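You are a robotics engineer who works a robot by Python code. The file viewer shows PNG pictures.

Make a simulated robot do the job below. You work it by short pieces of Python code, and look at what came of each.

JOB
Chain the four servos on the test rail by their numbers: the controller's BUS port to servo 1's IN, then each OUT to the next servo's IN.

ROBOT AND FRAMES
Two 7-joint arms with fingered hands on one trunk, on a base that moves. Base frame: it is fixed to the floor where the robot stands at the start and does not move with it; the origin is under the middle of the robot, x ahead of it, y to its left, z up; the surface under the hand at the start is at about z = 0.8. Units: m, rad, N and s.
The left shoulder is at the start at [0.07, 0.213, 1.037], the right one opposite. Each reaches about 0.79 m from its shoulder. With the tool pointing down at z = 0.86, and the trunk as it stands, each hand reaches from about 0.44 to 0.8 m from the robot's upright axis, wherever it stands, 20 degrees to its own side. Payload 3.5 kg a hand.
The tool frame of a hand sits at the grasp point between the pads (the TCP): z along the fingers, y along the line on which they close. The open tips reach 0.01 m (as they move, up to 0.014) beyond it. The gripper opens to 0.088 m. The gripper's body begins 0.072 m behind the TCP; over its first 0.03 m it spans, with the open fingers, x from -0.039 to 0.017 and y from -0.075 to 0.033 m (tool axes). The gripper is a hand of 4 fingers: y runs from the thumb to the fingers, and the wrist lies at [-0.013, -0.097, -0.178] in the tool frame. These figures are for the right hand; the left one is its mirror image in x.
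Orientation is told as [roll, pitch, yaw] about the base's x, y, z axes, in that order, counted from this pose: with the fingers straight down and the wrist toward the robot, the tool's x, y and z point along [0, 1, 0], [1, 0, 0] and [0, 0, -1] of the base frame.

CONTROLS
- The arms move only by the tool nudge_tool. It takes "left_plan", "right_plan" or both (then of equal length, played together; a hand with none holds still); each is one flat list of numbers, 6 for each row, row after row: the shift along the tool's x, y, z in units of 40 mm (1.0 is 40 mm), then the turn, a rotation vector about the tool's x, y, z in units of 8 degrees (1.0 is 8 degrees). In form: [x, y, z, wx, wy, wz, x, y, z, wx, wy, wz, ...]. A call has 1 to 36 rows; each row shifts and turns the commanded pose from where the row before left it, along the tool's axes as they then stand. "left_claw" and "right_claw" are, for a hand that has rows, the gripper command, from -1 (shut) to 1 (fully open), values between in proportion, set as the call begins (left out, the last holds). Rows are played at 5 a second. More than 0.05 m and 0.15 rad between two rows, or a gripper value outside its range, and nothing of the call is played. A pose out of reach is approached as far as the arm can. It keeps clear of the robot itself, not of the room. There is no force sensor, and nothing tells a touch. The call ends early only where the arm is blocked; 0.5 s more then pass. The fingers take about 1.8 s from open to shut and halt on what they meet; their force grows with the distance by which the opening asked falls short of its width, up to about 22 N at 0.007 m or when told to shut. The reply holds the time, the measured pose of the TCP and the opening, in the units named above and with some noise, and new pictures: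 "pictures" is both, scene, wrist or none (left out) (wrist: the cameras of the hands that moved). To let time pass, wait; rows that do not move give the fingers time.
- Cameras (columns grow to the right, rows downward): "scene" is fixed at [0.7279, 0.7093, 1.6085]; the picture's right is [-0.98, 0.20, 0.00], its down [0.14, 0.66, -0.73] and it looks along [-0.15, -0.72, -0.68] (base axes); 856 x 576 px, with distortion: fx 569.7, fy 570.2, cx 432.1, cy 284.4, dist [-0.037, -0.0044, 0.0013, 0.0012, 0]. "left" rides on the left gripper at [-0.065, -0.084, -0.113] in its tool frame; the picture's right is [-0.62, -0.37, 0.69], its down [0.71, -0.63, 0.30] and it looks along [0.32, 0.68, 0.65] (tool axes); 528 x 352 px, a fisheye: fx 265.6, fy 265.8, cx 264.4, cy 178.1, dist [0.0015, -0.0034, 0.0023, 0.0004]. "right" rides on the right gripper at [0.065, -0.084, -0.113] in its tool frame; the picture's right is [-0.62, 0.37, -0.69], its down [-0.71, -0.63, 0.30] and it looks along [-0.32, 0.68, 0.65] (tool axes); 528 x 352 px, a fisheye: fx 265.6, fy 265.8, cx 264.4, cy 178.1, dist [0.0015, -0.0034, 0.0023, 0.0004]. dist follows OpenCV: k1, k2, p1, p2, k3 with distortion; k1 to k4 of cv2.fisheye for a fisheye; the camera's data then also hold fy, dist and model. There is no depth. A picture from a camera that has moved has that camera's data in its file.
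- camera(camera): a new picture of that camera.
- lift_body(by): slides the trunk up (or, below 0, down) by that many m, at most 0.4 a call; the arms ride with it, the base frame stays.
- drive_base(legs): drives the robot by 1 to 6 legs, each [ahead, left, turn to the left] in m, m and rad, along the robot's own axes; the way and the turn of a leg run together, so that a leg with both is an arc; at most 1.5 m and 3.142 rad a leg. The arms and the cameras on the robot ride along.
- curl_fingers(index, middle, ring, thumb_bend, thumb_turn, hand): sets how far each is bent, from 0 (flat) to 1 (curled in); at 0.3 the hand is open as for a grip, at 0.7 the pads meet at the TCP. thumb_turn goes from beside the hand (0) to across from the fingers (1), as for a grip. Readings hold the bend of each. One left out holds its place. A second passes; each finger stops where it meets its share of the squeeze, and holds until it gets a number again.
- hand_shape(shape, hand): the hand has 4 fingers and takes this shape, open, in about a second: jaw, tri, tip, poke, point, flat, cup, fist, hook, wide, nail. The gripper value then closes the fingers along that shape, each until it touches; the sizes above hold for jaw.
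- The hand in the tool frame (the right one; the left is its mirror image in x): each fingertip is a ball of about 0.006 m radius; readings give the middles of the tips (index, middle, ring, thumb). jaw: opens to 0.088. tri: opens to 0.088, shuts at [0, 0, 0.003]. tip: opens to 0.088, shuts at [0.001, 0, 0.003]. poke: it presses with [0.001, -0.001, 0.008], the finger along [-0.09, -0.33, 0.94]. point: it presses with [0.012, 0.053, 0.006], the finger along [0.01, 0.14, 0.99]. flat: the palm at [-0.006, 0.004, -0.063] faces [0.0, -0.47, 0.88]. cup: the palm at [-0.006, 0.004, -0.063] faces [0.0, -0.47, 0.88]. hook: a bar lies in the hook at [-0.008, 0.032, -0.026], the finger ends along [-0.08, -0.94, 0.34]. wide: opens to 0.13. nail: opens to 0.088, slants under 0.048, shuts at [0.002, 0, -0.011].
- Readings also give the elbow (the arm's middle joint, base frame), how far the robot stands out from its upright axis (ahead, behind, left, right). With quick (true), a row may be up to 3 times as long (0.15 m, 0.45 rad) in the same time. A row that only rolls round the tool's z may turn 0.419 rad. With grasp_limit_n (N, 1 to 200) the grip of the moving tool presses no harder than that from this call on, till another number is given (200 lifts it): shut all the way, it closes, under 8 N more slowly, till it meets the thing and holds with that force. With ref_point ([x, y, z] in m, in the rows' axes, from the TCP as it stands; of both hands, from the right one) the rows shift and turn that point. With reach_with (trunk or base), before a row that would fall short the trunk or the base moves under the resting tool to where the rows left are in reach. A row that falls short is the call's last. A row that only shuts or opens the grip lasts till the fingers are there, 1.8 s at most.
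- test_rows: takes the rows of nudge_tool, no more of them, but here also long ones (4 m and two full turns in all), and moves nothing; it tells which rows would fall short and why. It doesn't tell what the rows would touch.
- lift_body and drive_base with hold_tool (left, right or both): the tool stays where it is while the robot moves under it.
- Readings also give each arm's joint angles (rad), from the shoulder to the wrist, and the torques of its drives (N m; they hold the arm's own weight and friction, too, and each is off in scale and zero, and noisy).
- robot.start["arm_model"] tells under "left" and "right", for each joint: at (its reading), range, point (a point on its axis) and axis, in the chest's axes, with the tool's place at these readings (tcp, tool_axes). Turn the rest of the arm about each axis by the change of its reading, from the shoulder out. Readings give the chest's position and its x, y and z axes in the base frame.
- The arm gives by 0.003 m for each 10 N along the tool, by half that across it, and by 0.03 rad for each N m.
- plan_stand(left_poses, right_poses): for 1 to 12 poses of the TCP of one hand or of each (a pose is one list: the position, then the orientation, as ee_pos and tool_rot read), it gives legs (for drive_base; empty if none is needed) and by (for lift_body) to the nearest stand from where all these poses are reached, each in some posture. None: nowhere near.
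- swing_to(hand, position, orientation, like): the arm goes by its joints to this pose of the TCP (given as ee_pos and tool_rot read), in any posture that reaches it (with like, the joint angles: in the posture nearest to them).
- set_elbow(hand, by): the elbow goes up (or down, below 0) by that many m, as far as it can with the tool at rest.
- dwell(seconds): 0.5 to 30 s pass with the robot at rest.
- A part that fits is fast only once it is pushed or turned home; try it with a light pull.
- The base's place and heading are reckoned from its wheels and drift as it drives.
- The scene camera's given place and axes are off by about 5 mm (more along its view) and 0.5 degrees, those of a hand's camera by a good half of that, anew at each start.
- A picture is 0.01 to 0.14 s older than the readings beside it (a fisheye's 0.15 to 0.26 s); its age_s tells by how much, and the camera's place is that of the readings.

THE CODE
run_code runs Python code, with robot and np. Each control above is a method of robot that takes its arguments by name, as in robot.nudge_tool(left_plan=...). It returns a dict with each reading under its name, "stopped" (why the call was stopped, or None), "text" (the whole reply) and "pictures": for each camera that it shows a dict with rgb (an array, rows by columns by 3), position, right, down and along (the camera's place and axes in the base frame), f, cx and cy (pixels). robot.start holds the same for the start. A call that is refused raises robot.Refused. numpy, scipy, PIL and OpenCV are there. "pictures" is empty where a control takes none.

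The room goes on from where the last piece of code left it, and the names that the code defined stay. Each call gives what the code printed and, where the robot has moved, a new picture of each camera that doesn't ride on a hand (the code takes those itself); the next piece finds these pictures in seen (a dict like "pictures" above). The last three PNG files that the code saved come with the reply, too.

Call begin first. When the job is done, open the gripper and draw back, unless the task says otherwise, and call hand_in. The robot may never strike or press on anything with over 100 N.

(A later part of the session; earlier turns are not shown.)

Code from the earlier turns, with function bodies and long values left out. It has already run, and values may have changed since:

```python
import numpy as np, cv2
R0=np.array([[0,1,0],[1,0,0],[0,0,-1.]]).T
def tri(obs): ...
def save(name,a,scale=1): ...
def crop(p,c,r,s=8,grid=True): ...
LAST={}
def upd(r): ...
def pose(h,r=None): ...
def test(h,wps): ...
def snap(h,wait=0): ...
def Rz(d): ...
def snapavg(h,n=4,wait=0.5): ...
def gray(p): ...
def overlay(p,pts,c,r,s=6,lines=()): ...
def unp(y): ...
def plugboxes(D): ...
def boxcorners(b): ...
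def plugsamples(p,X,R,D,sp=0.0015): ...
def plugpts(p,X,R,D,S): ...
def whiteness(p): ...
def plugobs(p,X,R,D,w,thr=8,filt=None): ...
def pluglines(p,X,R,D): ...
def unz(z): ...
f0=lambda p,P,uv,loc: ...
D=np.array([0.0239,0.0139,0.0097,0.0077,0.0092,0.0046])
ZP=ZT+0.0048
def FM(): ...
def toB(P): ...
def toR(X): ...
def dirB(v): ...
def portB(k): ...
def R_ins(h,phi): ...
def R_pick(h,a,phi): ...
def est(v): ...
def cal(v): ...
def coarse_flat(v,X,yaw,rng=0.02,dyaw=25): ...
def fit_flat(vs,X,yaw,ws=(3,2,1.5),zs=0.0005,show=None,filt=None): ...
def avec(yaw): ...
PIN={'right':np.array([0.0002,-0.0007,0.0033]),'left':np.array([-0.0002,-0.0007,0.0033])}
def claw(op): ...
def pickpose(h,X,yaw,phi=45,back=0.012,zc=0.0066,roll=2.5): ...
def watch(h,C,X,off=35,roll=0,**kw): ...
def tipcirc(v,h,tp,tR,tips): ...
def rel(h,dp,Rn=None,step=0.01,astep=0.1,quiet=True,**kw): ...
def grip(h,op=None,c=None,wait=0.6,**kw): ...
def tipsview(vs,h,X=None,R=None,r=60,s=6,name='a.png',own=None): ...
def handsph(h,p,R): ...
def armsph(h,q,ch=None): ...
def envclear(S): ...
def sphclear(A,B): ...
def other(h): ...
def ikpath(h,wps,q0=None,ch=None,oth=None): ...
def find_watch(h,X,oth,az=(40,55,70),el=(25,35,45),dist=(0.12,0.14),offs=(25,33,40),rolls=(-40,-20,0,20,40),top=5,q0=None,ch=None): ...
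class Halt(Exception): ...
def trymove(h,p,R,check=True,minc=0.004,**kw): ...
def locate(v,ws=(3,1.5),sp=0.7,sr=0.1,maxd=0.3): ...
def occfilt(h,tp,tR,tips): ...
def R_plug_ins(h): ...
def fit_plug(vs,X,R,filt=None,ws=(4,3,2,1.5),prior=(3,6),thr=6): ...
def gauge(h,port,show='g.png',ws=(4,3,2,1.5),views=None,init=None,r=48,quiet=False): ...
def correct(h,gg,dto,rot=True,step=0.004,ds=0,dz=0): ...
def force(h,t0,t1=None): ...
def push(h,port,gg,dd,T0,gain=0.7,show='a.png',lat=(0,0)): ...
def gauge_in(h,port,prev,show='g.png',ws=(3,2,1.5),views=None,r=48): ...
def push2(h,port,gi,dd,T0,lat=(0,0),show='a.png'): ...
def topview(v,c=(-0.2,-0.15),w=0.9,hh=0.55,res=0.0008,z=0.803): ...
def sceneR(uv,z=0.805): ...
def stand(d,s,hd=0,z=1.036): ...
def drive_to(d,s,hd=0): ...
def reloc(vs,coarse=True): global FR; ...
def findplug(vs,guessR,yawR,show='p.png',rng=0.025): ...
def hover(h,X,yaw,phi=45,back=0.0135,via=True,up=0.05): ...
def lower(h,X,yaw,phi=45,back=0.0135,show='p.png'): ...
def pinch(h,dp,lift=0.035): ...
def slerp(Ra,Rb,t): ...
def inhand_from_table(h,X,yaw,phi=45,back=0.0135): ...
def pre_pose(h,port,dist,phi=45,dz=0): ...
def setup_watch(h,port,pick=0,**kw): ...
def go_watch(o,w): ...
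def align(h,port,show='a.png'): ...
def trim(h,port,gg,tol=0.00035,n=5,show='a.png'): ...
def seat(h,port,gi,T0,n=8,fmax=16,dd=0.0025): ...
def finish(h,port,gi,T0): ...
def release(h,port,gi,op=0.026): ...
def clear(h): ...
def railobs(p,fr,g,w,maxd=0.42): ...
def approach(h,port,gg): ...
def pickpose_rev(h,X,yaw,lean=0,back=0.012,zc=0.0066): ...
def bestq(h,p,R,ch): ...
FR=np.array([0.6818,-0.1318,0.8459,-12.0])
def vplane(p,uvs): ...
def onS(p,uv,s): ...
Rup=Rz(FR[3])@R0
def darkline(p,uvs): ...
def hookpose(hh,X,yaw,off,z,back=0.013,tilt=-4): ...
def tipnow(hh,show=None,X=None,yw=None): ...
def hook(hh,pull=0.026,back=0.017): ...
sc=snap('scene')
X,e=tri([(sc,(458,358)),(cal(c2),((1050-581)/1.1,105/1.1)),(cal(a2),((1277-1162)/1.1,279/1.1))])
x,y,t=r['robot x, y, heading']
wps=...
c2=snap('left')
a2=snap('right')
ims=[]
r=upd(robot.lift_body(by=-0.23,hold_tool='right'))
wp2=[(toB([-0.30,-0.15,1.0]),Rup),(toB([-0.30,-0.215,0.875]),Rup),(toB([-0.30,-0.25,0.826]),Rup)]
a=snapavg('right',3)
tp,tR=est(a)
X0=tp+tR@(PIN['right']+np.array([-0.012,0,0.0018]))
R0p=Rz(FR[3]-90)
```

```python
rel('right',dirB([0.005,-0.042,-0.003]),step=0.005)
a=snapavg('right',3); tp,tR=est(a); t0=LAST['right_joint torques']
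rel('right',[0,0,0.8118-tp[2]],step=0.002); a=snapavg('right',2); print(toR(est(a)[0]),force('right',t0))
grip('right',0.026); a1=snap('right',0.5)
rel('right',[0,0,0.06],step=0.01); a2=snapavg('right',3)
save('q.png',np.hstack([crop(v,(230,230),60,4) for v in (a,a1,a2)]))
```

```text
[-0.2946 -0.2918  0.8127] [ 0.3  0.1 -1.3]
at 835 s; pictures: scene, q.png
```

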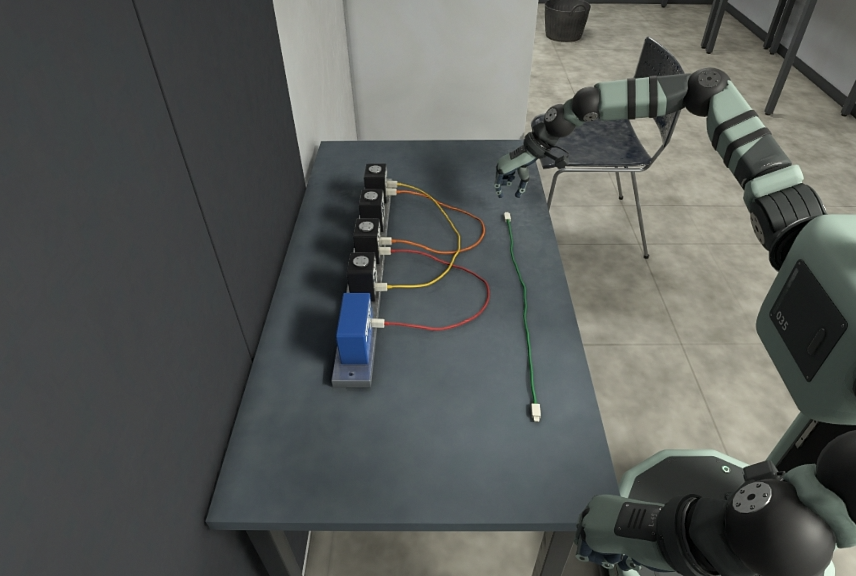

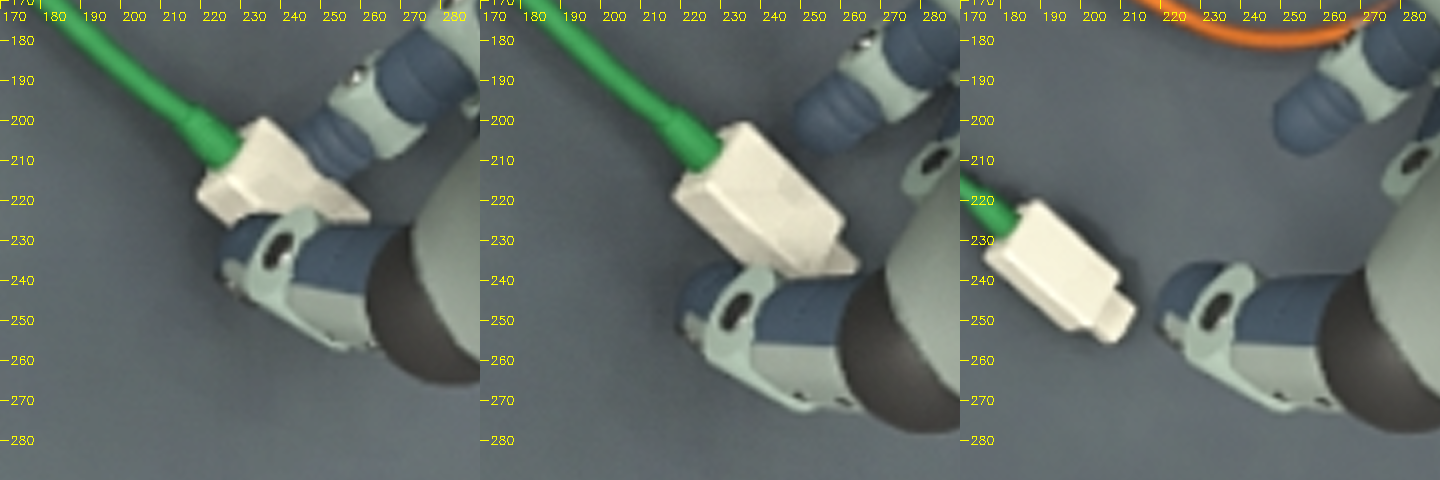

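```python
h='right'; port='3OUT'
g0=sceneR((536,417)); print(g0)
X0=toB([g0[0],g0[1],ZP]); p,R=pickpose(h,X0,FR[3]+90,45,0.012,roll=1)
wps=[(toB([-0.28,-0.2,0.97]),Rup),(toB([-0.28,0.05,0.98]),slerp(Rup,R,0.5)),(p+[0,0,0.13],R),(p,R)]
print(test(h,wps)[:300],ikpath(h,wps))
for w_ in wps[:3]: trymove(h,*w_)
a=snapavg(h,3); save('a.png',a['rgb'],1.5)
X,yaw=findplug([a],g0,90,show='p.png')
```

```text
[-0.2896  0.2738  0.805 ]
every row is in reach
right fingertips at the last pose, as now bent (base frame): [[0.47, 0.185, 0.805], [0.44, 0.154, 0.83], [0.434, 0.141, 0.825], [0.431, 0.192, 0.805]] (array([ 1.9343,  0.4715,  0.7663,  1.9565,  0.0316,  0.4627, -0.0902]), np.float64(2.5226577284809367e-05), np.float64(0.14777596284849492), np.float64(-0.007194250449928927), np.float64(0.3090523878655318))
right at [ 0.3674 -0.2653  0.969 ] err mm [ 1.1 -1.  -1. ] deg [-0.1  0.1  0. ] open 0.026 t 836.3
right at [ 0.4134 -0.02    0.9804] err mm [-4.5 -0.3  0.4] deg [-0.2 -0.2  0.1] open 0.026 t 838.7
right at [0.4527 0.188  0.9406] err mm [0.3 1.  1.8] deg [ 0.  -0.   0.3] open 0.026 t 841.4
match 0.87
plug [0.4541 0.2079 0.8046] rail [-0.2915  0.2801  0.8046] yaw 74.3 rel 86.3 n 61 res px 0.08
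at 842 s; pictures: scene, a.png, p.png
```

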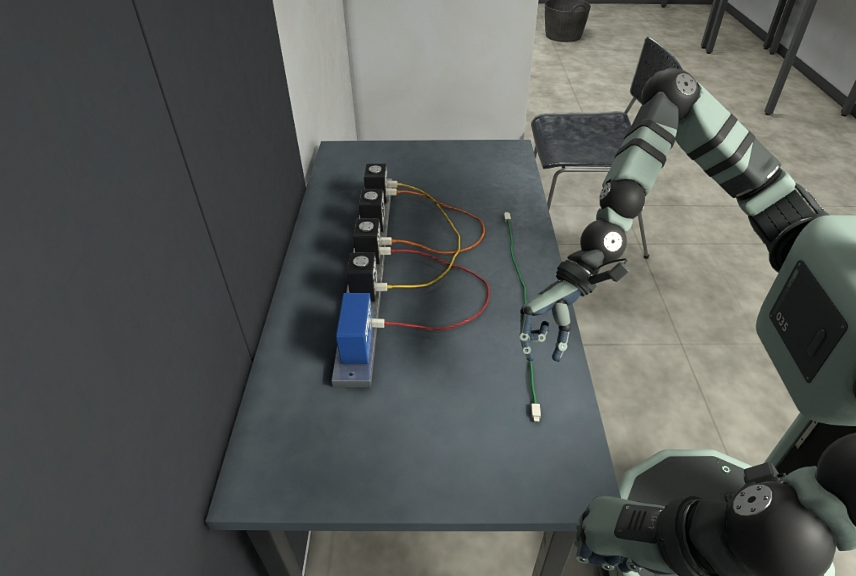

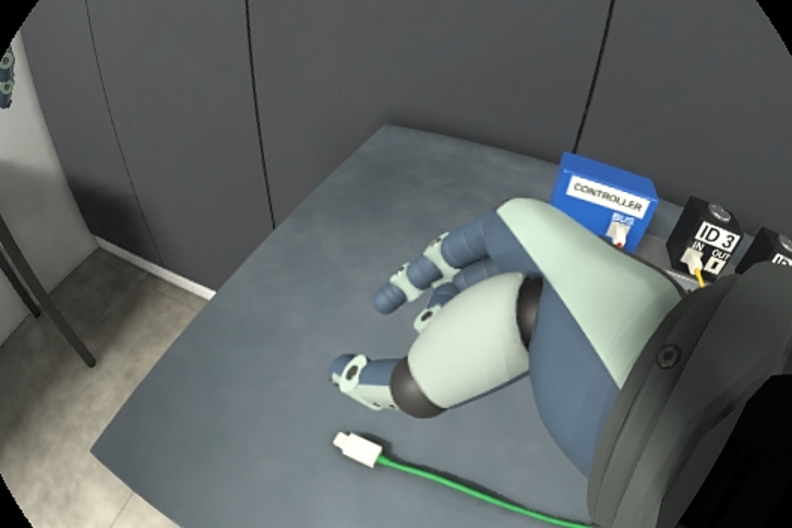

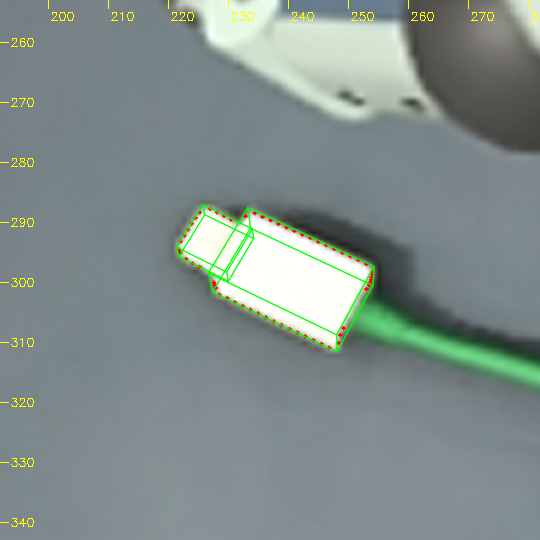

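```python
hover(h,X,yaw,back=0.012,via=False)
dp,X2,y2=lower(h,X,yaw,back=0.012,show='p.png')
a=pinch(h,dp+np.array([0,0,0.0008]),lift=0.035)
inhand_from_table(h,X2,y2,back=0.0125)
for i in range(3): r=upd(robot.dwell(seconds=0.5)); print(r['right_opening'],r['right_fingertips'][0],r['right_fingertips'][3])
```

```text
right at [0.449  0.1953 0.8587] err mm [-1.8  1.6 -0.1] deg [ 0.1 -0.1 -0.2] open 0.0253 t 843.0
plug [0.455  0.208  0.8047] rail [-0.2907  0.2805  0.8047] yaw 74.3 rel 86.2 n 40 res px 0.24
to go [ -2.7  -1.  -12.5]
down [-0.2898  0.2641  0.8087] force [ 1.5  1.3 -5. ]
open 0.0057 [0.0007, 0.0078, 0.004] [0.0001, -0.0122, 0.0021]
open 0.0061 [0.0016, 0.0087, 0.0043] [0.0008, -0.0124, 0.0034]
0.0061 [0.0016, 0.0087, 0.0043] [0.0008, -0.0124, 0.0034]
0.0061 [0.0016, 0.0087, 0.0043] [0.0008, -0.0124, 0.0034]
0.0061 [0.0016, 0.0087, 0.0043] [0.0008, -0.0124, 0.0034]
at 854 s; pictures: scene, p.png, q.png
```

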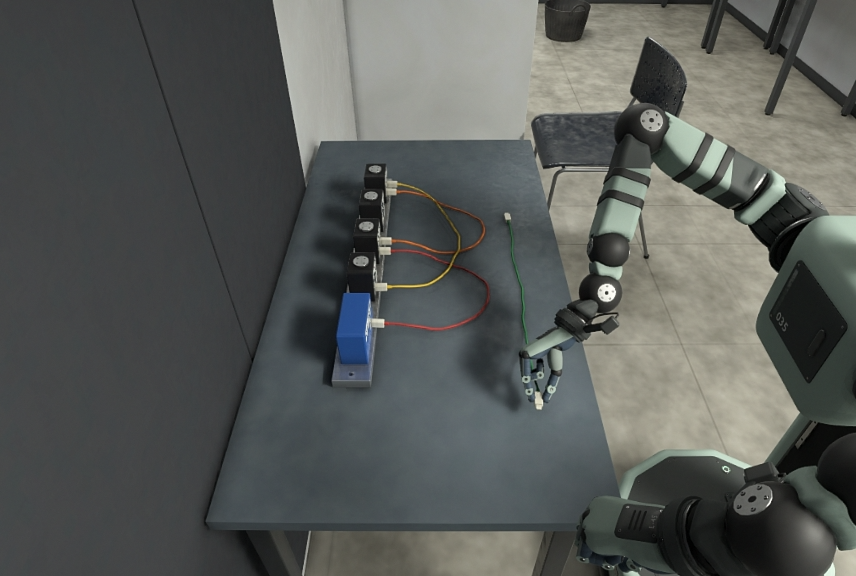

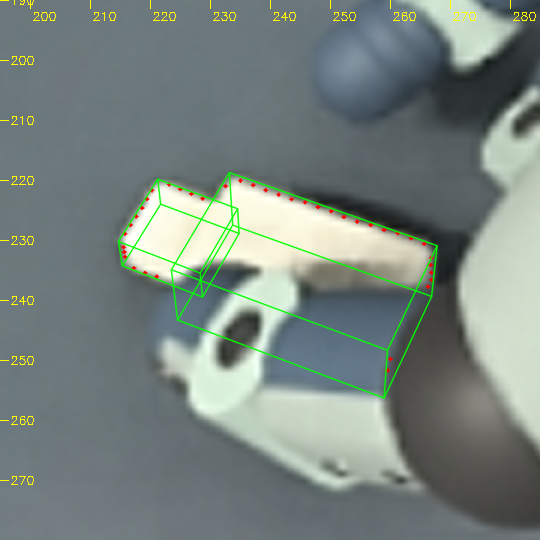

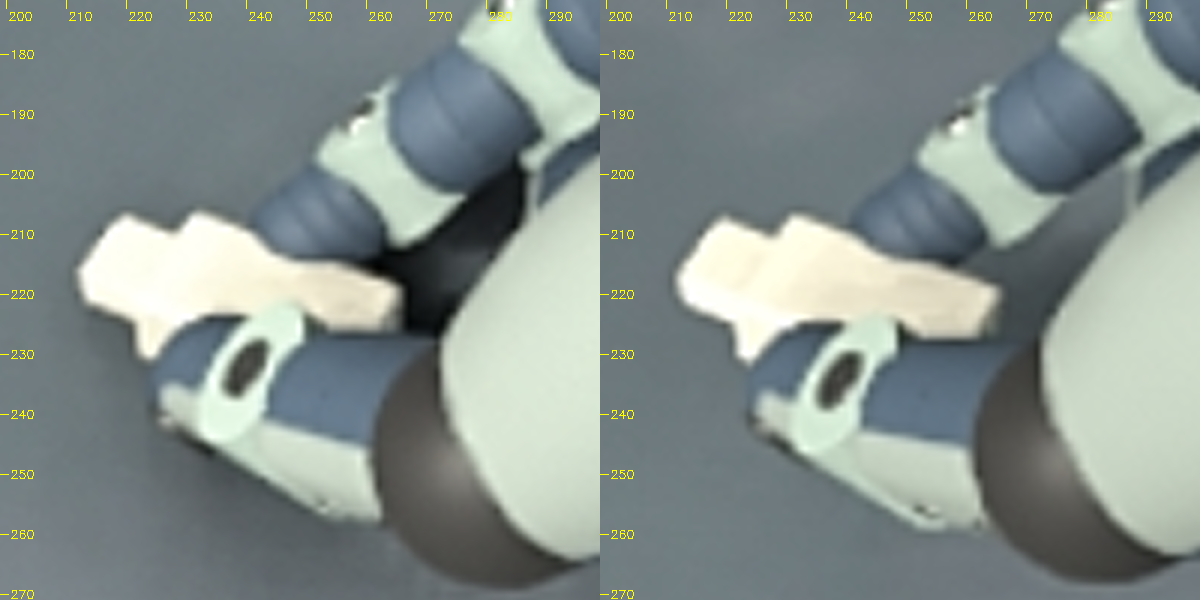

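```python
Rp=pose(h)[1]
trymove(h,toB([-0.28,0.22,0.96]),Rp,step=0.012)
trymove(h,toB([-0.26,0.17,1.05]),Rp,step=0.012)
s1=snap('scene')
x,y,t=LAST['robot x, y, heading']; v=Rz(-np.degrees(t))@(toB([-0.665,-0.015,0])-[x,y,0]); print(v,np.degrees(t)-FR[3])
r=upd(robot.drive_base(legs=[[float(v[0]),float(v[1]),0]])); x,y,t=r['robot x, y, heading']
print(r['stopped'],toR([x,y,0]),np.degrees(t)-FR[3],'R',toR(r['right_ee_pos']),'L',toR(r['left_ee_pos']),r['right_opening'])
a=snapavg('right',3); c=snapavg('left',3,0); save('a.png',np.hstack([a['rgb'],c['rgb']]),1.5)
```

```text
right at [0.4526 0.1471 0.9614] err mm [-0.4  0.4  1.4] deg [ 0.1  0.  -0.1] open 0.006 t 856.8
right at [0.4639 0.0943 1.0516] err mm [1.7 0.7 1.6] deg [0.1 0.  0. ] open 0.0071 t 859.4
[ 0.1408 -0.2566  0.    ] -0.514293439474768
None [-0.6604 -0.0158  0.    ] 0.1732559146822208 R [-0.1165 -0.0876  1.0506] L [-0.1573  0.3368  1.0265] 0.0055
at 863 s; pictures: scene, a.png
```

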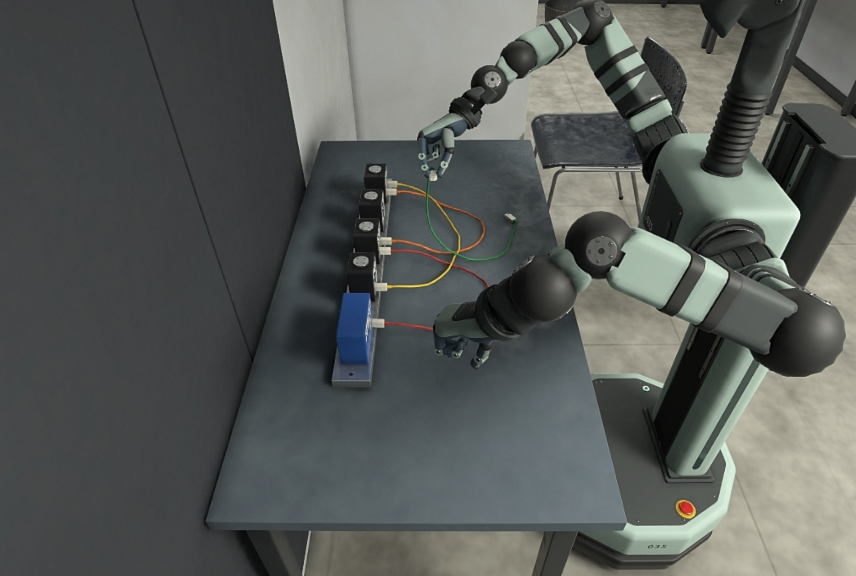

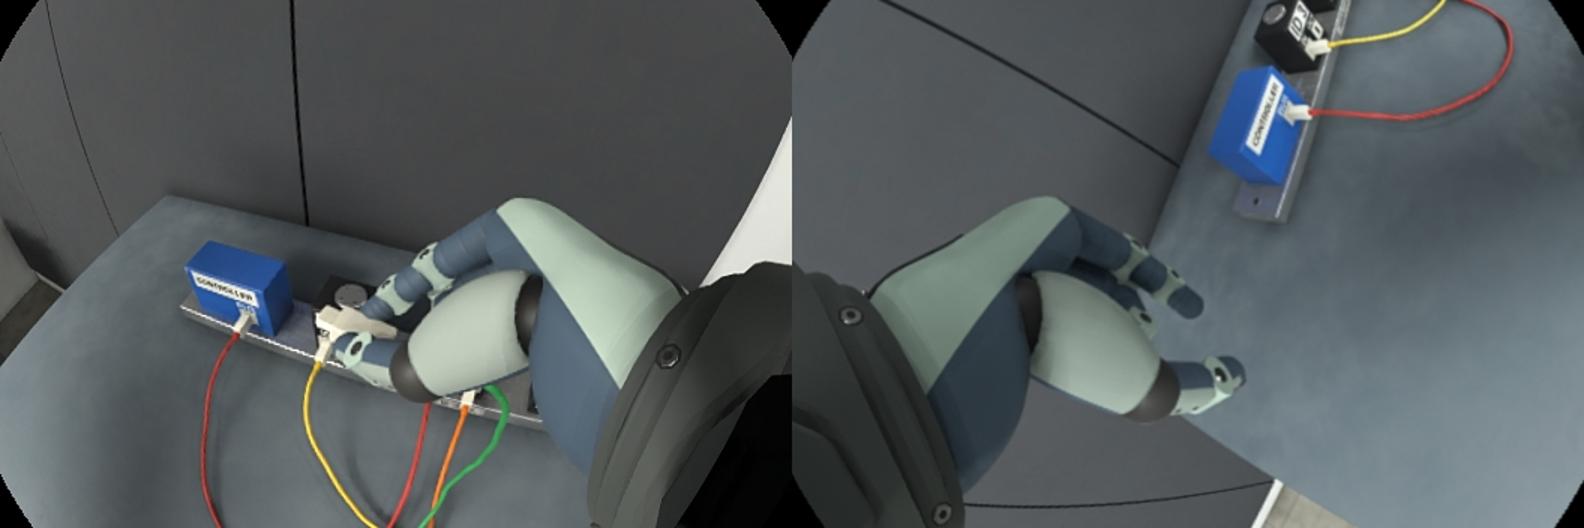

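```python
pp,Ri=pre_pose(h,port,0.030); Rp=pose(h)[1]
wps=[(toB([-0.12,-0.06,1.01]),slerp(Rp,Ri,0.5)),(toB([-0.10,-0.04,0.95]),Ri),(pp+dirB([-0.01,0,0.03]),Ri),(pp,Ri),(pre_pose(h,port,0)[0],Ri)]
print(test(h,wps)[:60]); print(ikpath(h,wps))
for p,R in wps[:2]: trymove(h,p,R,step=0.012,astep=0.08)
trymove('left',toB([-0.13,0.2,1.04]),Rz(FR[3]-60)@R0,left_claw=-0.85)
a=snapavg('right',3); c=snapavg('left',3,0); save('a.png',np.hstack([a['rgb'],c['rgb']]),1.5)
reloc([a,c])
ow=setup_watch(h,port,top=8)
```

```text
every row is in reach
right fingertips at the last pose, as 
(array([1.7882, 0.4945, 1.0007, 1.5461, 0.2221, 0.0796, 1.889 ]), np.float64(2.48095229753747e-05), np.float64(0.43757388273177833), np.float64(-0.001016941288986866), np.float64(0.3487753937737423))
right at [ 0.5531 -0.1618  1.0087] err mm [ 1.4 -1.5 -1.3] deg [ 0.1 -0.1 -0.2] open 0.0082 t 866.2
right at [ 0.5737 -0.1438  0.9504] err mm [-1.7  1.1  0.4] deg [0.2 0.  0.1] open 0.0082 t 869.5
left at [0.5957 0.0936 1.0401] err mm [ 0.1 -2.5  0.1] deg [-0.   0.1  0. ] open 0.007 t 871.6
coarse 2 1.25
rail [  0.6826  -0.123    0.8459 -11.8345] change [1.04 3.43 0.   0.08] [196, 136] res 0.17 [[-0.4, -0.3, -0.5], [0.6, 0.5, -0.0]]
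(70, 25, 0.14, 40, 0) [ 0.022 -0.045  0.938] [ 1.54  0.27  1.3   0.72 -0.32 -0.88 -2.12] 0.02 0.056
(55, 25, 0.14, 40, 0) [ 0.024 -0.036  0.938] [ 1.64  0.43  1.18  1.14 -0.3  -0.37 -2.13] 0.02 0.053
(70, 35, 0.14, 40, 20) [-0.004 -0.073  0.936] [ 1.69  0.22  1.15  0.8  -0.16 -0.92 -2.41] 0.019 0.027
(40, 25, 0.14, 40, 0) [ 0.023 -0.027  0.938] [ 1.73  0.48  1.1   1.39 -0.28  0.07 -2.12] 0.02 0.045
(70, 25, 0.14, 40, 20) [-0.009 -0.058  0.942] [ 1.61  0.33  1.21  0.9  -0.33 -0.88 -2.42] 0.026 0.025
(55, 35, 0.14, 40, 20) [ 0.006 -0.07   0.936] [ 1.78  0.32  1.1   1.11 -0.11 -0.49 -2.35] 0.019 0.028
(40, 35, 0.14, 40, 20) [ 0.015 -0.064  0.936] [ 1.85  0.33  1.06  1.3  -0.05 -0.11 -2.25] 0.019 0.03
at 872 s; pictures: scene, a.png
```

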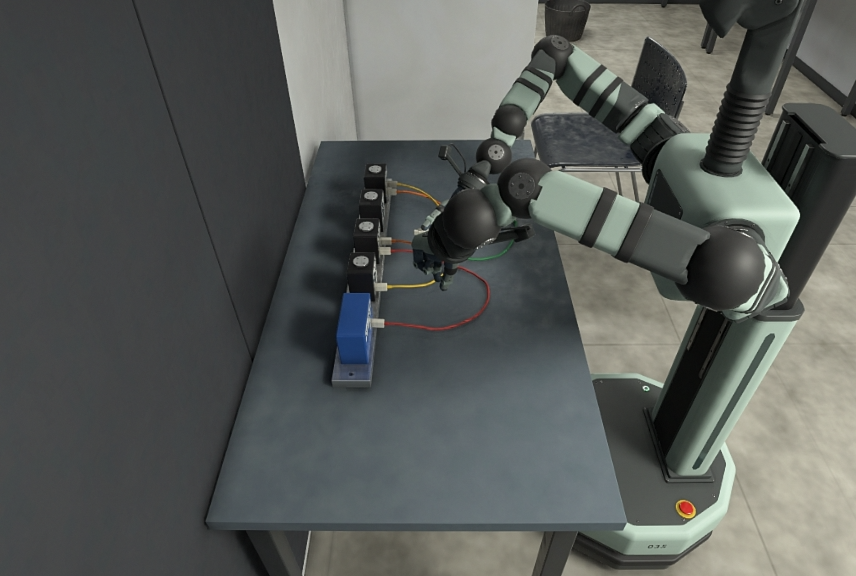

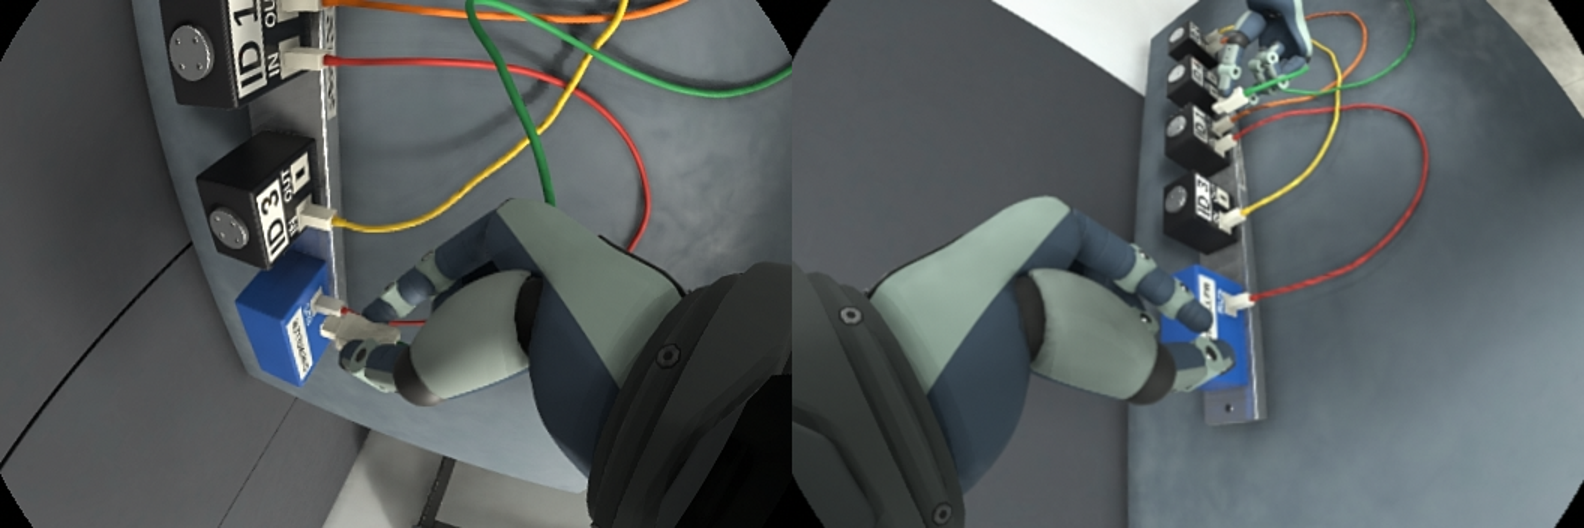

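```python
pp,Ri=pre_pose(h,port,0.030)
trymove(h,pp+dirB([-0.008,0.004,0.035]),Ri,step=0.012); trymove(h,pp,Ri,step=0.008)
w=[o for o in ow if o[1][:2]==(55,35)][0]
go_watch('left',w)
a=snapavg('right',3); c=snapavg('left',3,0); save('a.png',np.hstack([a['rgb'],c['rgb']]),1.5)
reloc([a,c],coarse=False)
gg=gauge(h,port,show='p.png',ws=(7,5,4,3,2,1.5),views=(a,c))
```

```text
right at [ 0.6233 -0.1475  0.8803] err mm [-0.4 -1.8  0.3] deg [ 0.  0. -0.] open 0.0082 t 874.1
right at [ 0.6303 -0.1521  0.8459] err mm [-0.4 -0.9  0.9] deg [0.1 0.  0.1] open 0.0083 t 875.9
left at [ 0.6654 -0.1472  0.9861] err mm [2.3 2.3 0. ] deg [-0.1 -0.2 -0.3] open 0.007 t 878.6
left at [ 0.6715 -0.1923  0.9353] err mm [-3.   0.4 -0.8] deg [ 0.4 -0.1  0.3] open 0.007 t 880.2
rail [  0.682   -0.123    0.8459 -11.8597] change [-0.56  0.    0.   -0.03] [209, 253] res 0.14 [[-0.5, 0.8, -1.2], [-0.1, 0.2, -0.2]]
tip d,s,z mm [-22.63  -0.05   2.65] front [-30.32   0.31   2.27] roll,pitch,yaw [-3.4 -2.7 -2.8] | n [29, 46] res 0.26 | loc 190 0.10 176 0.11 | inhand [ 6.7 -1.3 14.4] tq [14.59, -0.19, 6.54, -1.35, -1.07, 0.18, -0.1]
at 881 s; pictures: scene, a.png, p.png
```

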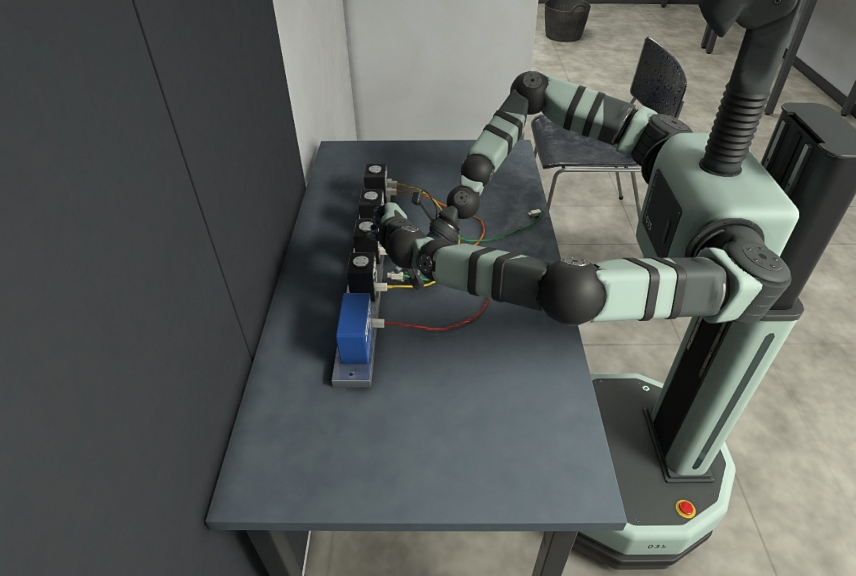

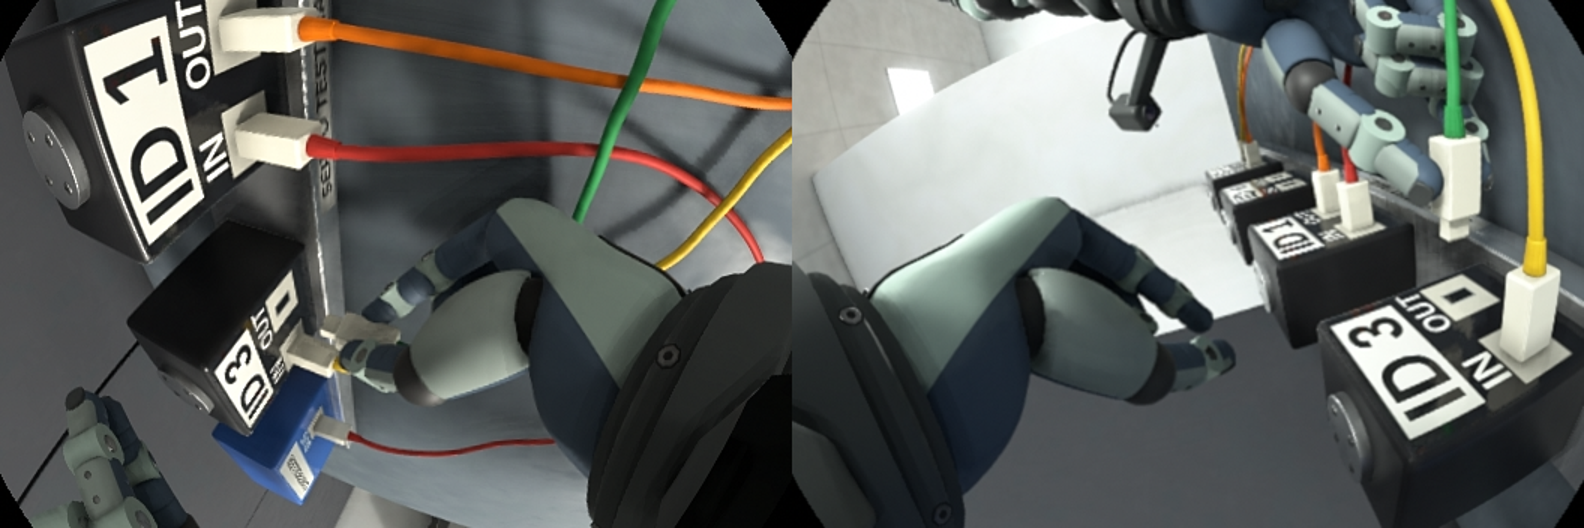

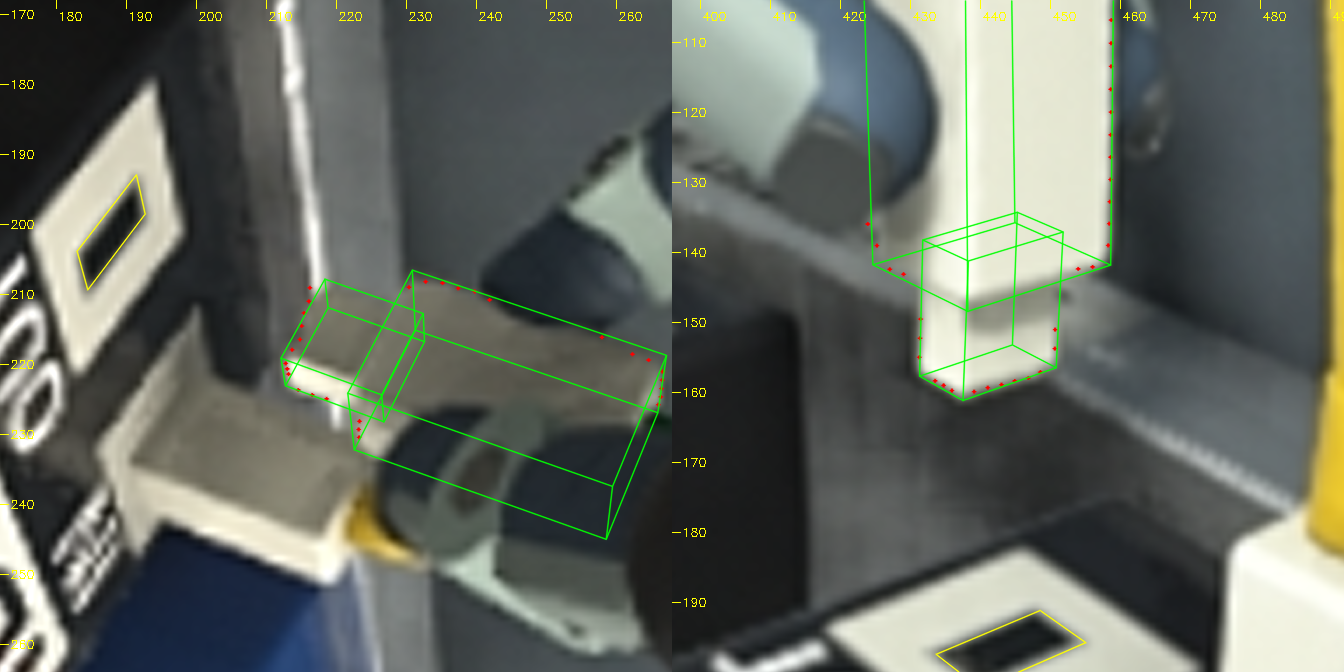

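```python
print(sceneR((534,212)),sceneR((543,216)))
gg=gauge(h,port,show=None,ws=(3,2,1.5))
gg,gi,T0=approach(h,port,gg)
print(gi is None)
```

```text
[-0.3587 -0.3096  0.805 ] [-0.3783 -0.2934  0.805 ]
tip d,s,z mm [-22.6   -0.07   2.71] front [-30.28   0.26   2.29] roll,pitch,yaw [-2.9 -3.1 -2.6] | n [30, 46] res 0.29 | loc 191 0.11 176 0.13 | inhand [ 6.4 -1.4 14.3] tq [14.54, -0.35, 6.53, -1.33, -1.05, 0.16, -0.1]
tip d,s,z mm [-12.22   0.39  -1.06] front [-19.92   0.49  -0.99] roll,pitch,yaw [ 1.1  0.5 -0.8] | n [28, 47] res 0.22 | loc 192 0.13 177 0.12 | inhand [ 6.7 -1.4 14.3] tq [15.16, -0.18, 6.54, -1.41, -1.11, 0.1, -0.1]
tip d,s,z mm [-5.46  0.43  1.03] front [-13.16   0.51   1.24] roll,pitch,yaw [ 4.1  1.5 -0.7] | n [23, 48] res 0.25 | loc 156 0.14 167 0.13 | inhand [ 6.4 -1.7 14.6] tq [15.24, 0.07, 6.54, -1.45, -1.14, 0.12, -0.1]
tip d,s,z mm [-2.53 -0.2   0.01] front [-10.23  -0.11   0.21] roll,pitch,yaw [ 4.8  1.4 -0.7] | n [25, 46] res 0.23 | loc 144 0.17 167 0.14 | inhand [ 6.  -1.6 14.3] tq [15.32, 0.06, 6.55, -1.46, -1.12, 0.11, -0.1]
True
at 886 s; pictures: scene, p.png, a.png
```

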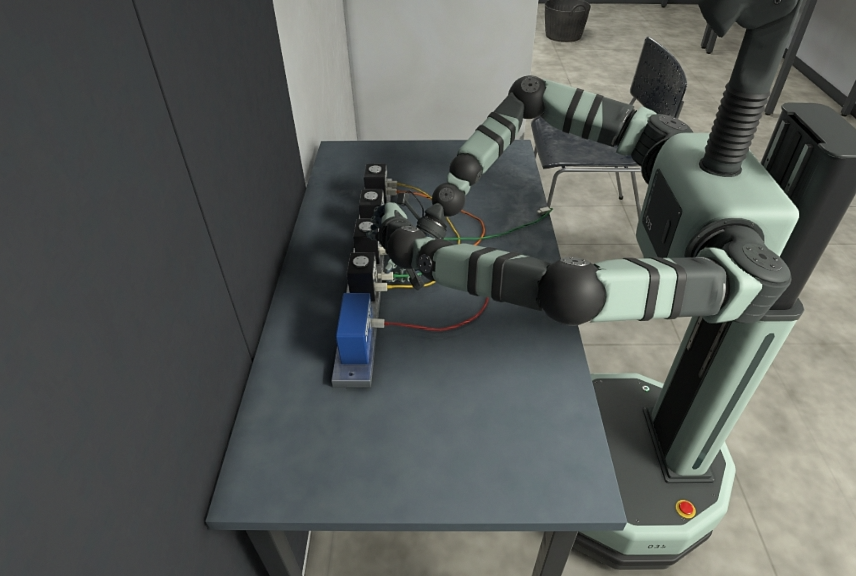

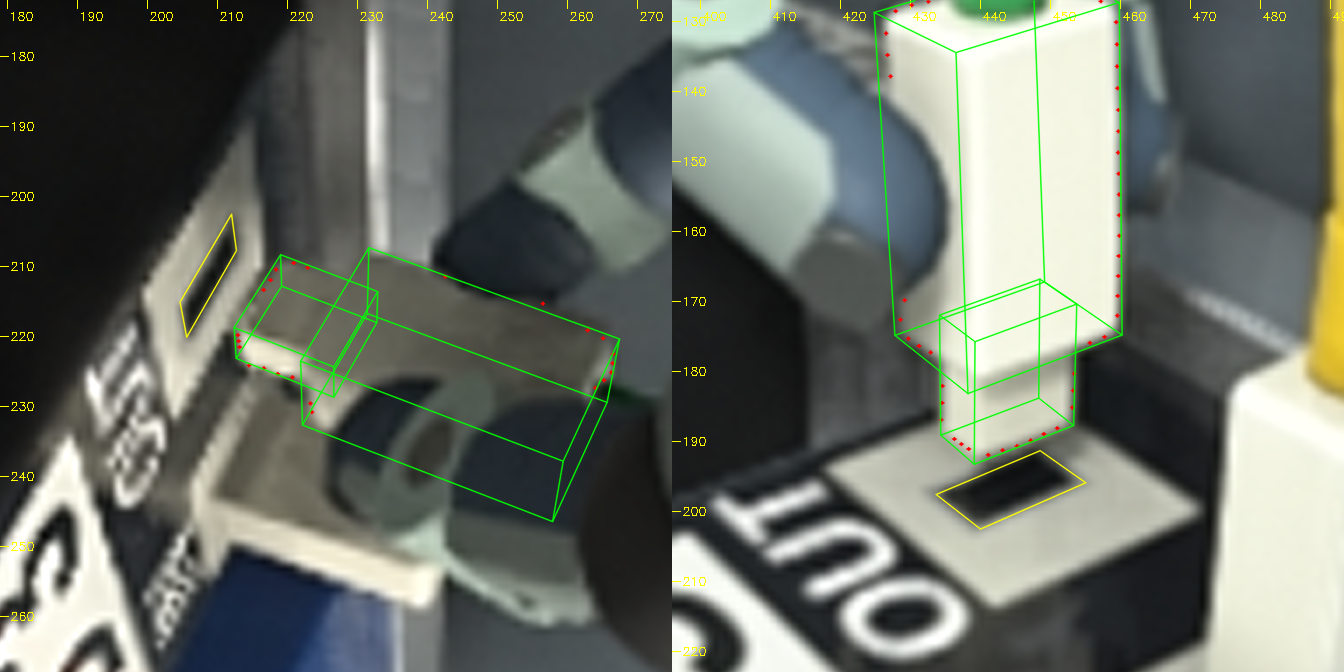

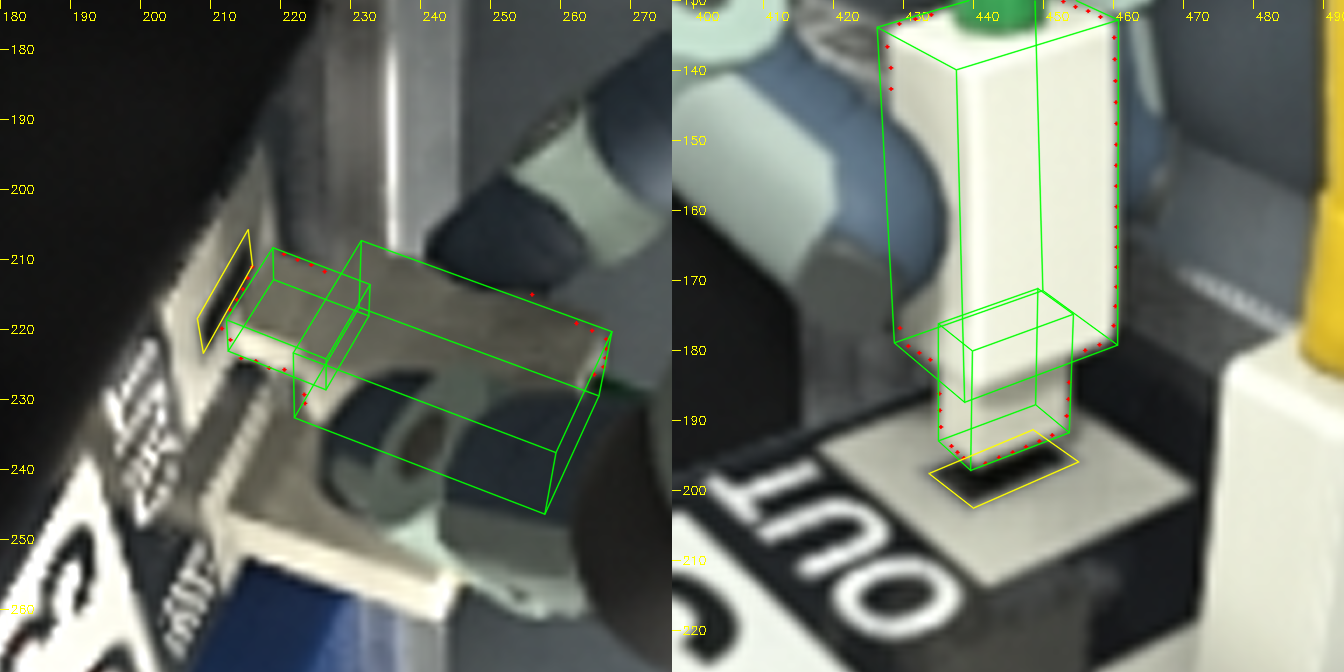

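```python
s1=snap('scene'); save('p.png',crop(s1,(520,222),50,10))
```

```text
at 886 s; pictures: p.png
```

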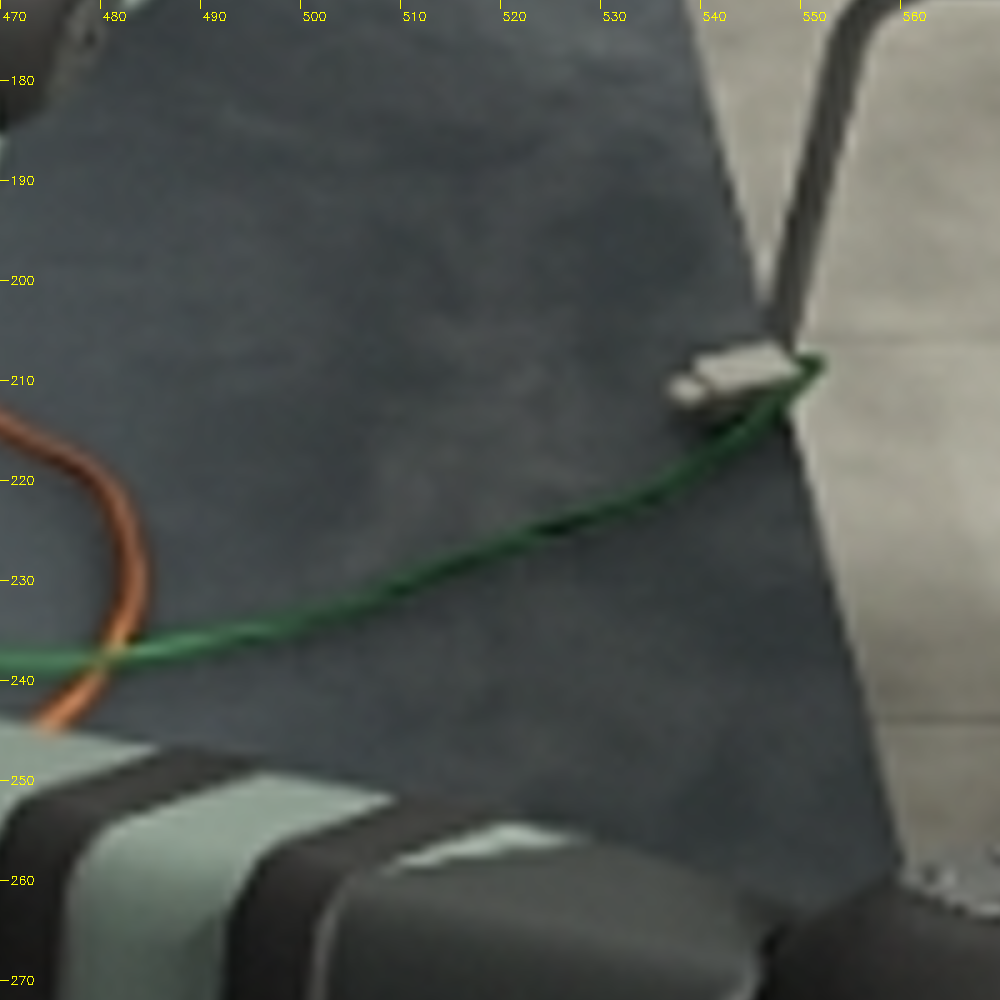

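```python
gg=gauge(h,port,show=None,ws=(2,1.5,1.2))
g2=dict(gg); g2['rv']=gg['rv']*0.7; correct(h,g2,-0.0022,step=0.002)
gg=gauge(h,port,show='a.png',ws=(2,1.5,1.2)); gg=trim(h,port,gg); T0=list(LAST[h+'_joint torques'])
s1=snap('scene'); save('p.png',crop(s1,(530,215),30,8))
```

```text
tip d,s,z mm [-2.51 -0.2   0.04] front [-10.2   -0.11   0.25] roll,pitch,yaw [ 4.2  1.5 -0.7] | n [21, 46] res 0.22 | loc 144 0.17 167 0.13 | inhand [ 6.3 -1.6 14.5] tq [15.36, -0.18, 6.56, -1.53, -1.11, 0.11, -0.09]
tip d,s,z mm [-2.24 -0.49  0.22] front [-9.94 -0.59  0.16] roll,pitch,yaw [ 0.2 -0.5  0.7] | n [29, 47] res 0.31 | loc 146 0.17 166 0.13 | inhand [ 6.7 -1.6 14.5] tq [15.02, -0.42, 6.48, -1.6, -1.08, 0.12, -0.1]
tip d,s,z mm [-0.76  0.2  -0.19] front [-8.45 -0.14 -0.38] roll,pitch,yaw [-4.1 -1.5  2.5] | n [18, 37] res 0.18 | loc 145 0.15 163 0.13 | inhand [ 6.1 -1.5 14.4] tq [15.77, 0.11, 6.63, -1.82, -1.19, 0.2, -0.1]
at 889 s; pictures: scene, a.png, p.png
```

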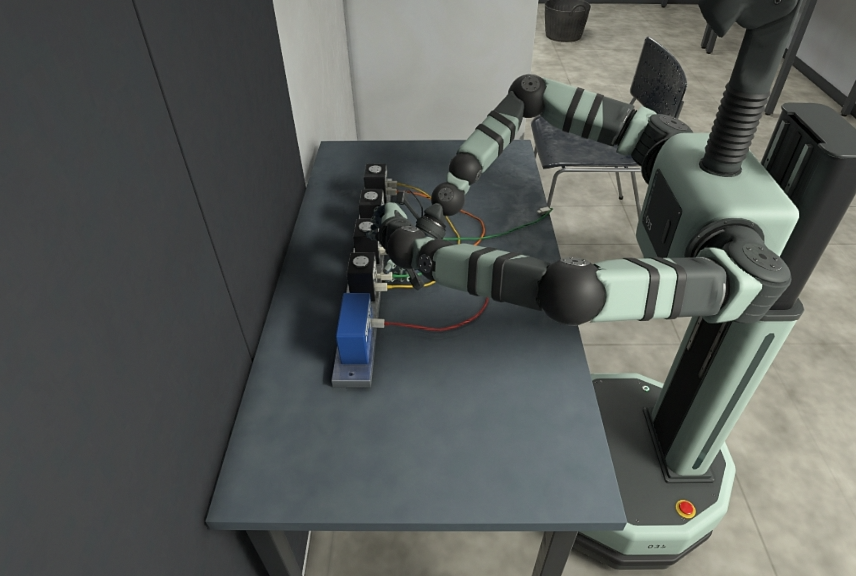

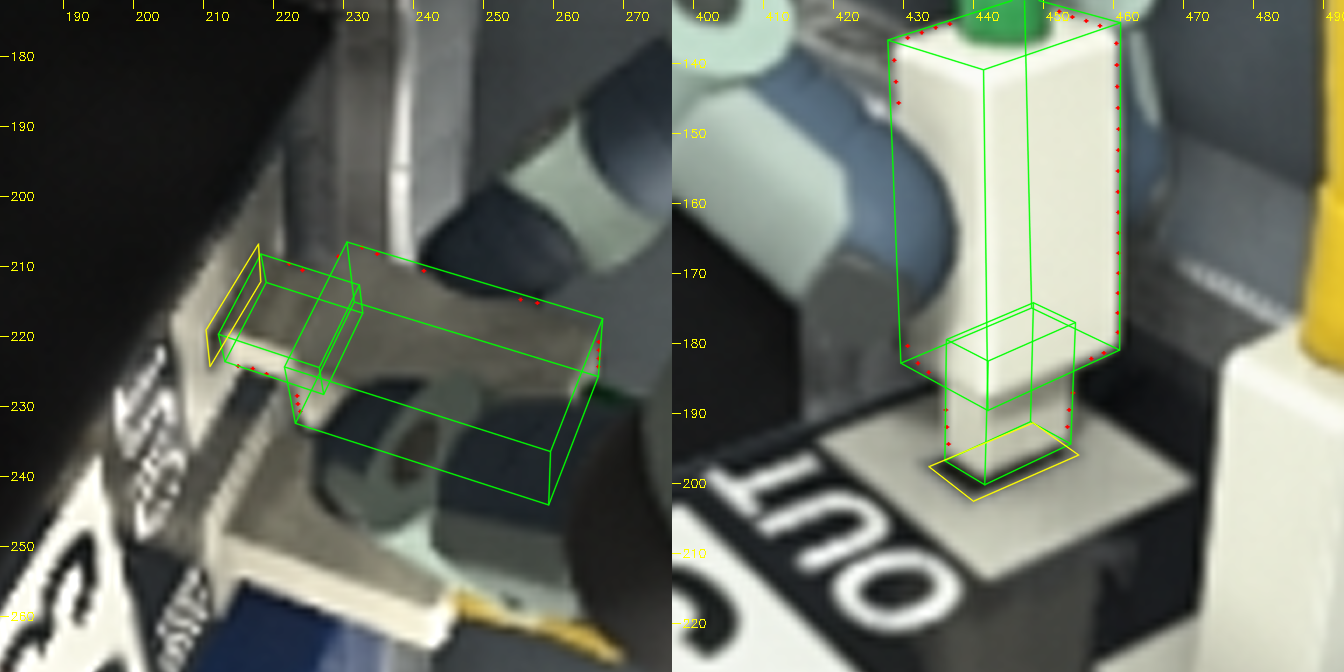

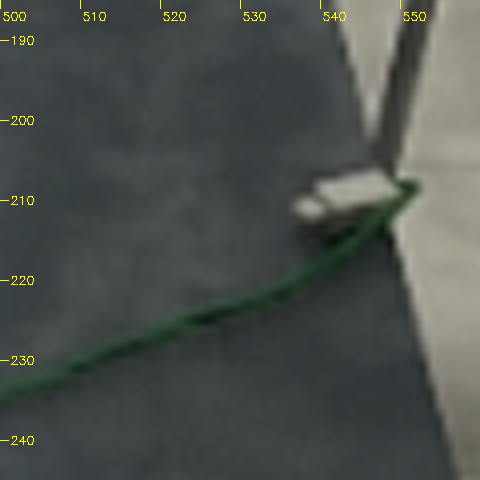

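```python
gi=dict(gg); gi['tip']=np.array([0.0005,0,0]); gi['rv']=np.array([-1,-0.5,1.0]); gi=push2(h,port,gi,0.004,T0,show='b.png')
```

```text
gap mm 7.32 s,z [-0.08  0.05] roll,pitch,yaw [-0.5 -2.2 -0.9] | n 34 score 29 | loc 160 0.13 | inhand [ 5.5 -3.6 12.8] tq [16.81, 0.39, 7.28, -2.39, -1.52, 0.52, -0.09]
   force [1.5 0.  1.2] tips [0.0003, 0.0079, 0.0039] [-0.0019, -0.0106, 0.0012]
at 891 s; pictures: scene, b.png
```

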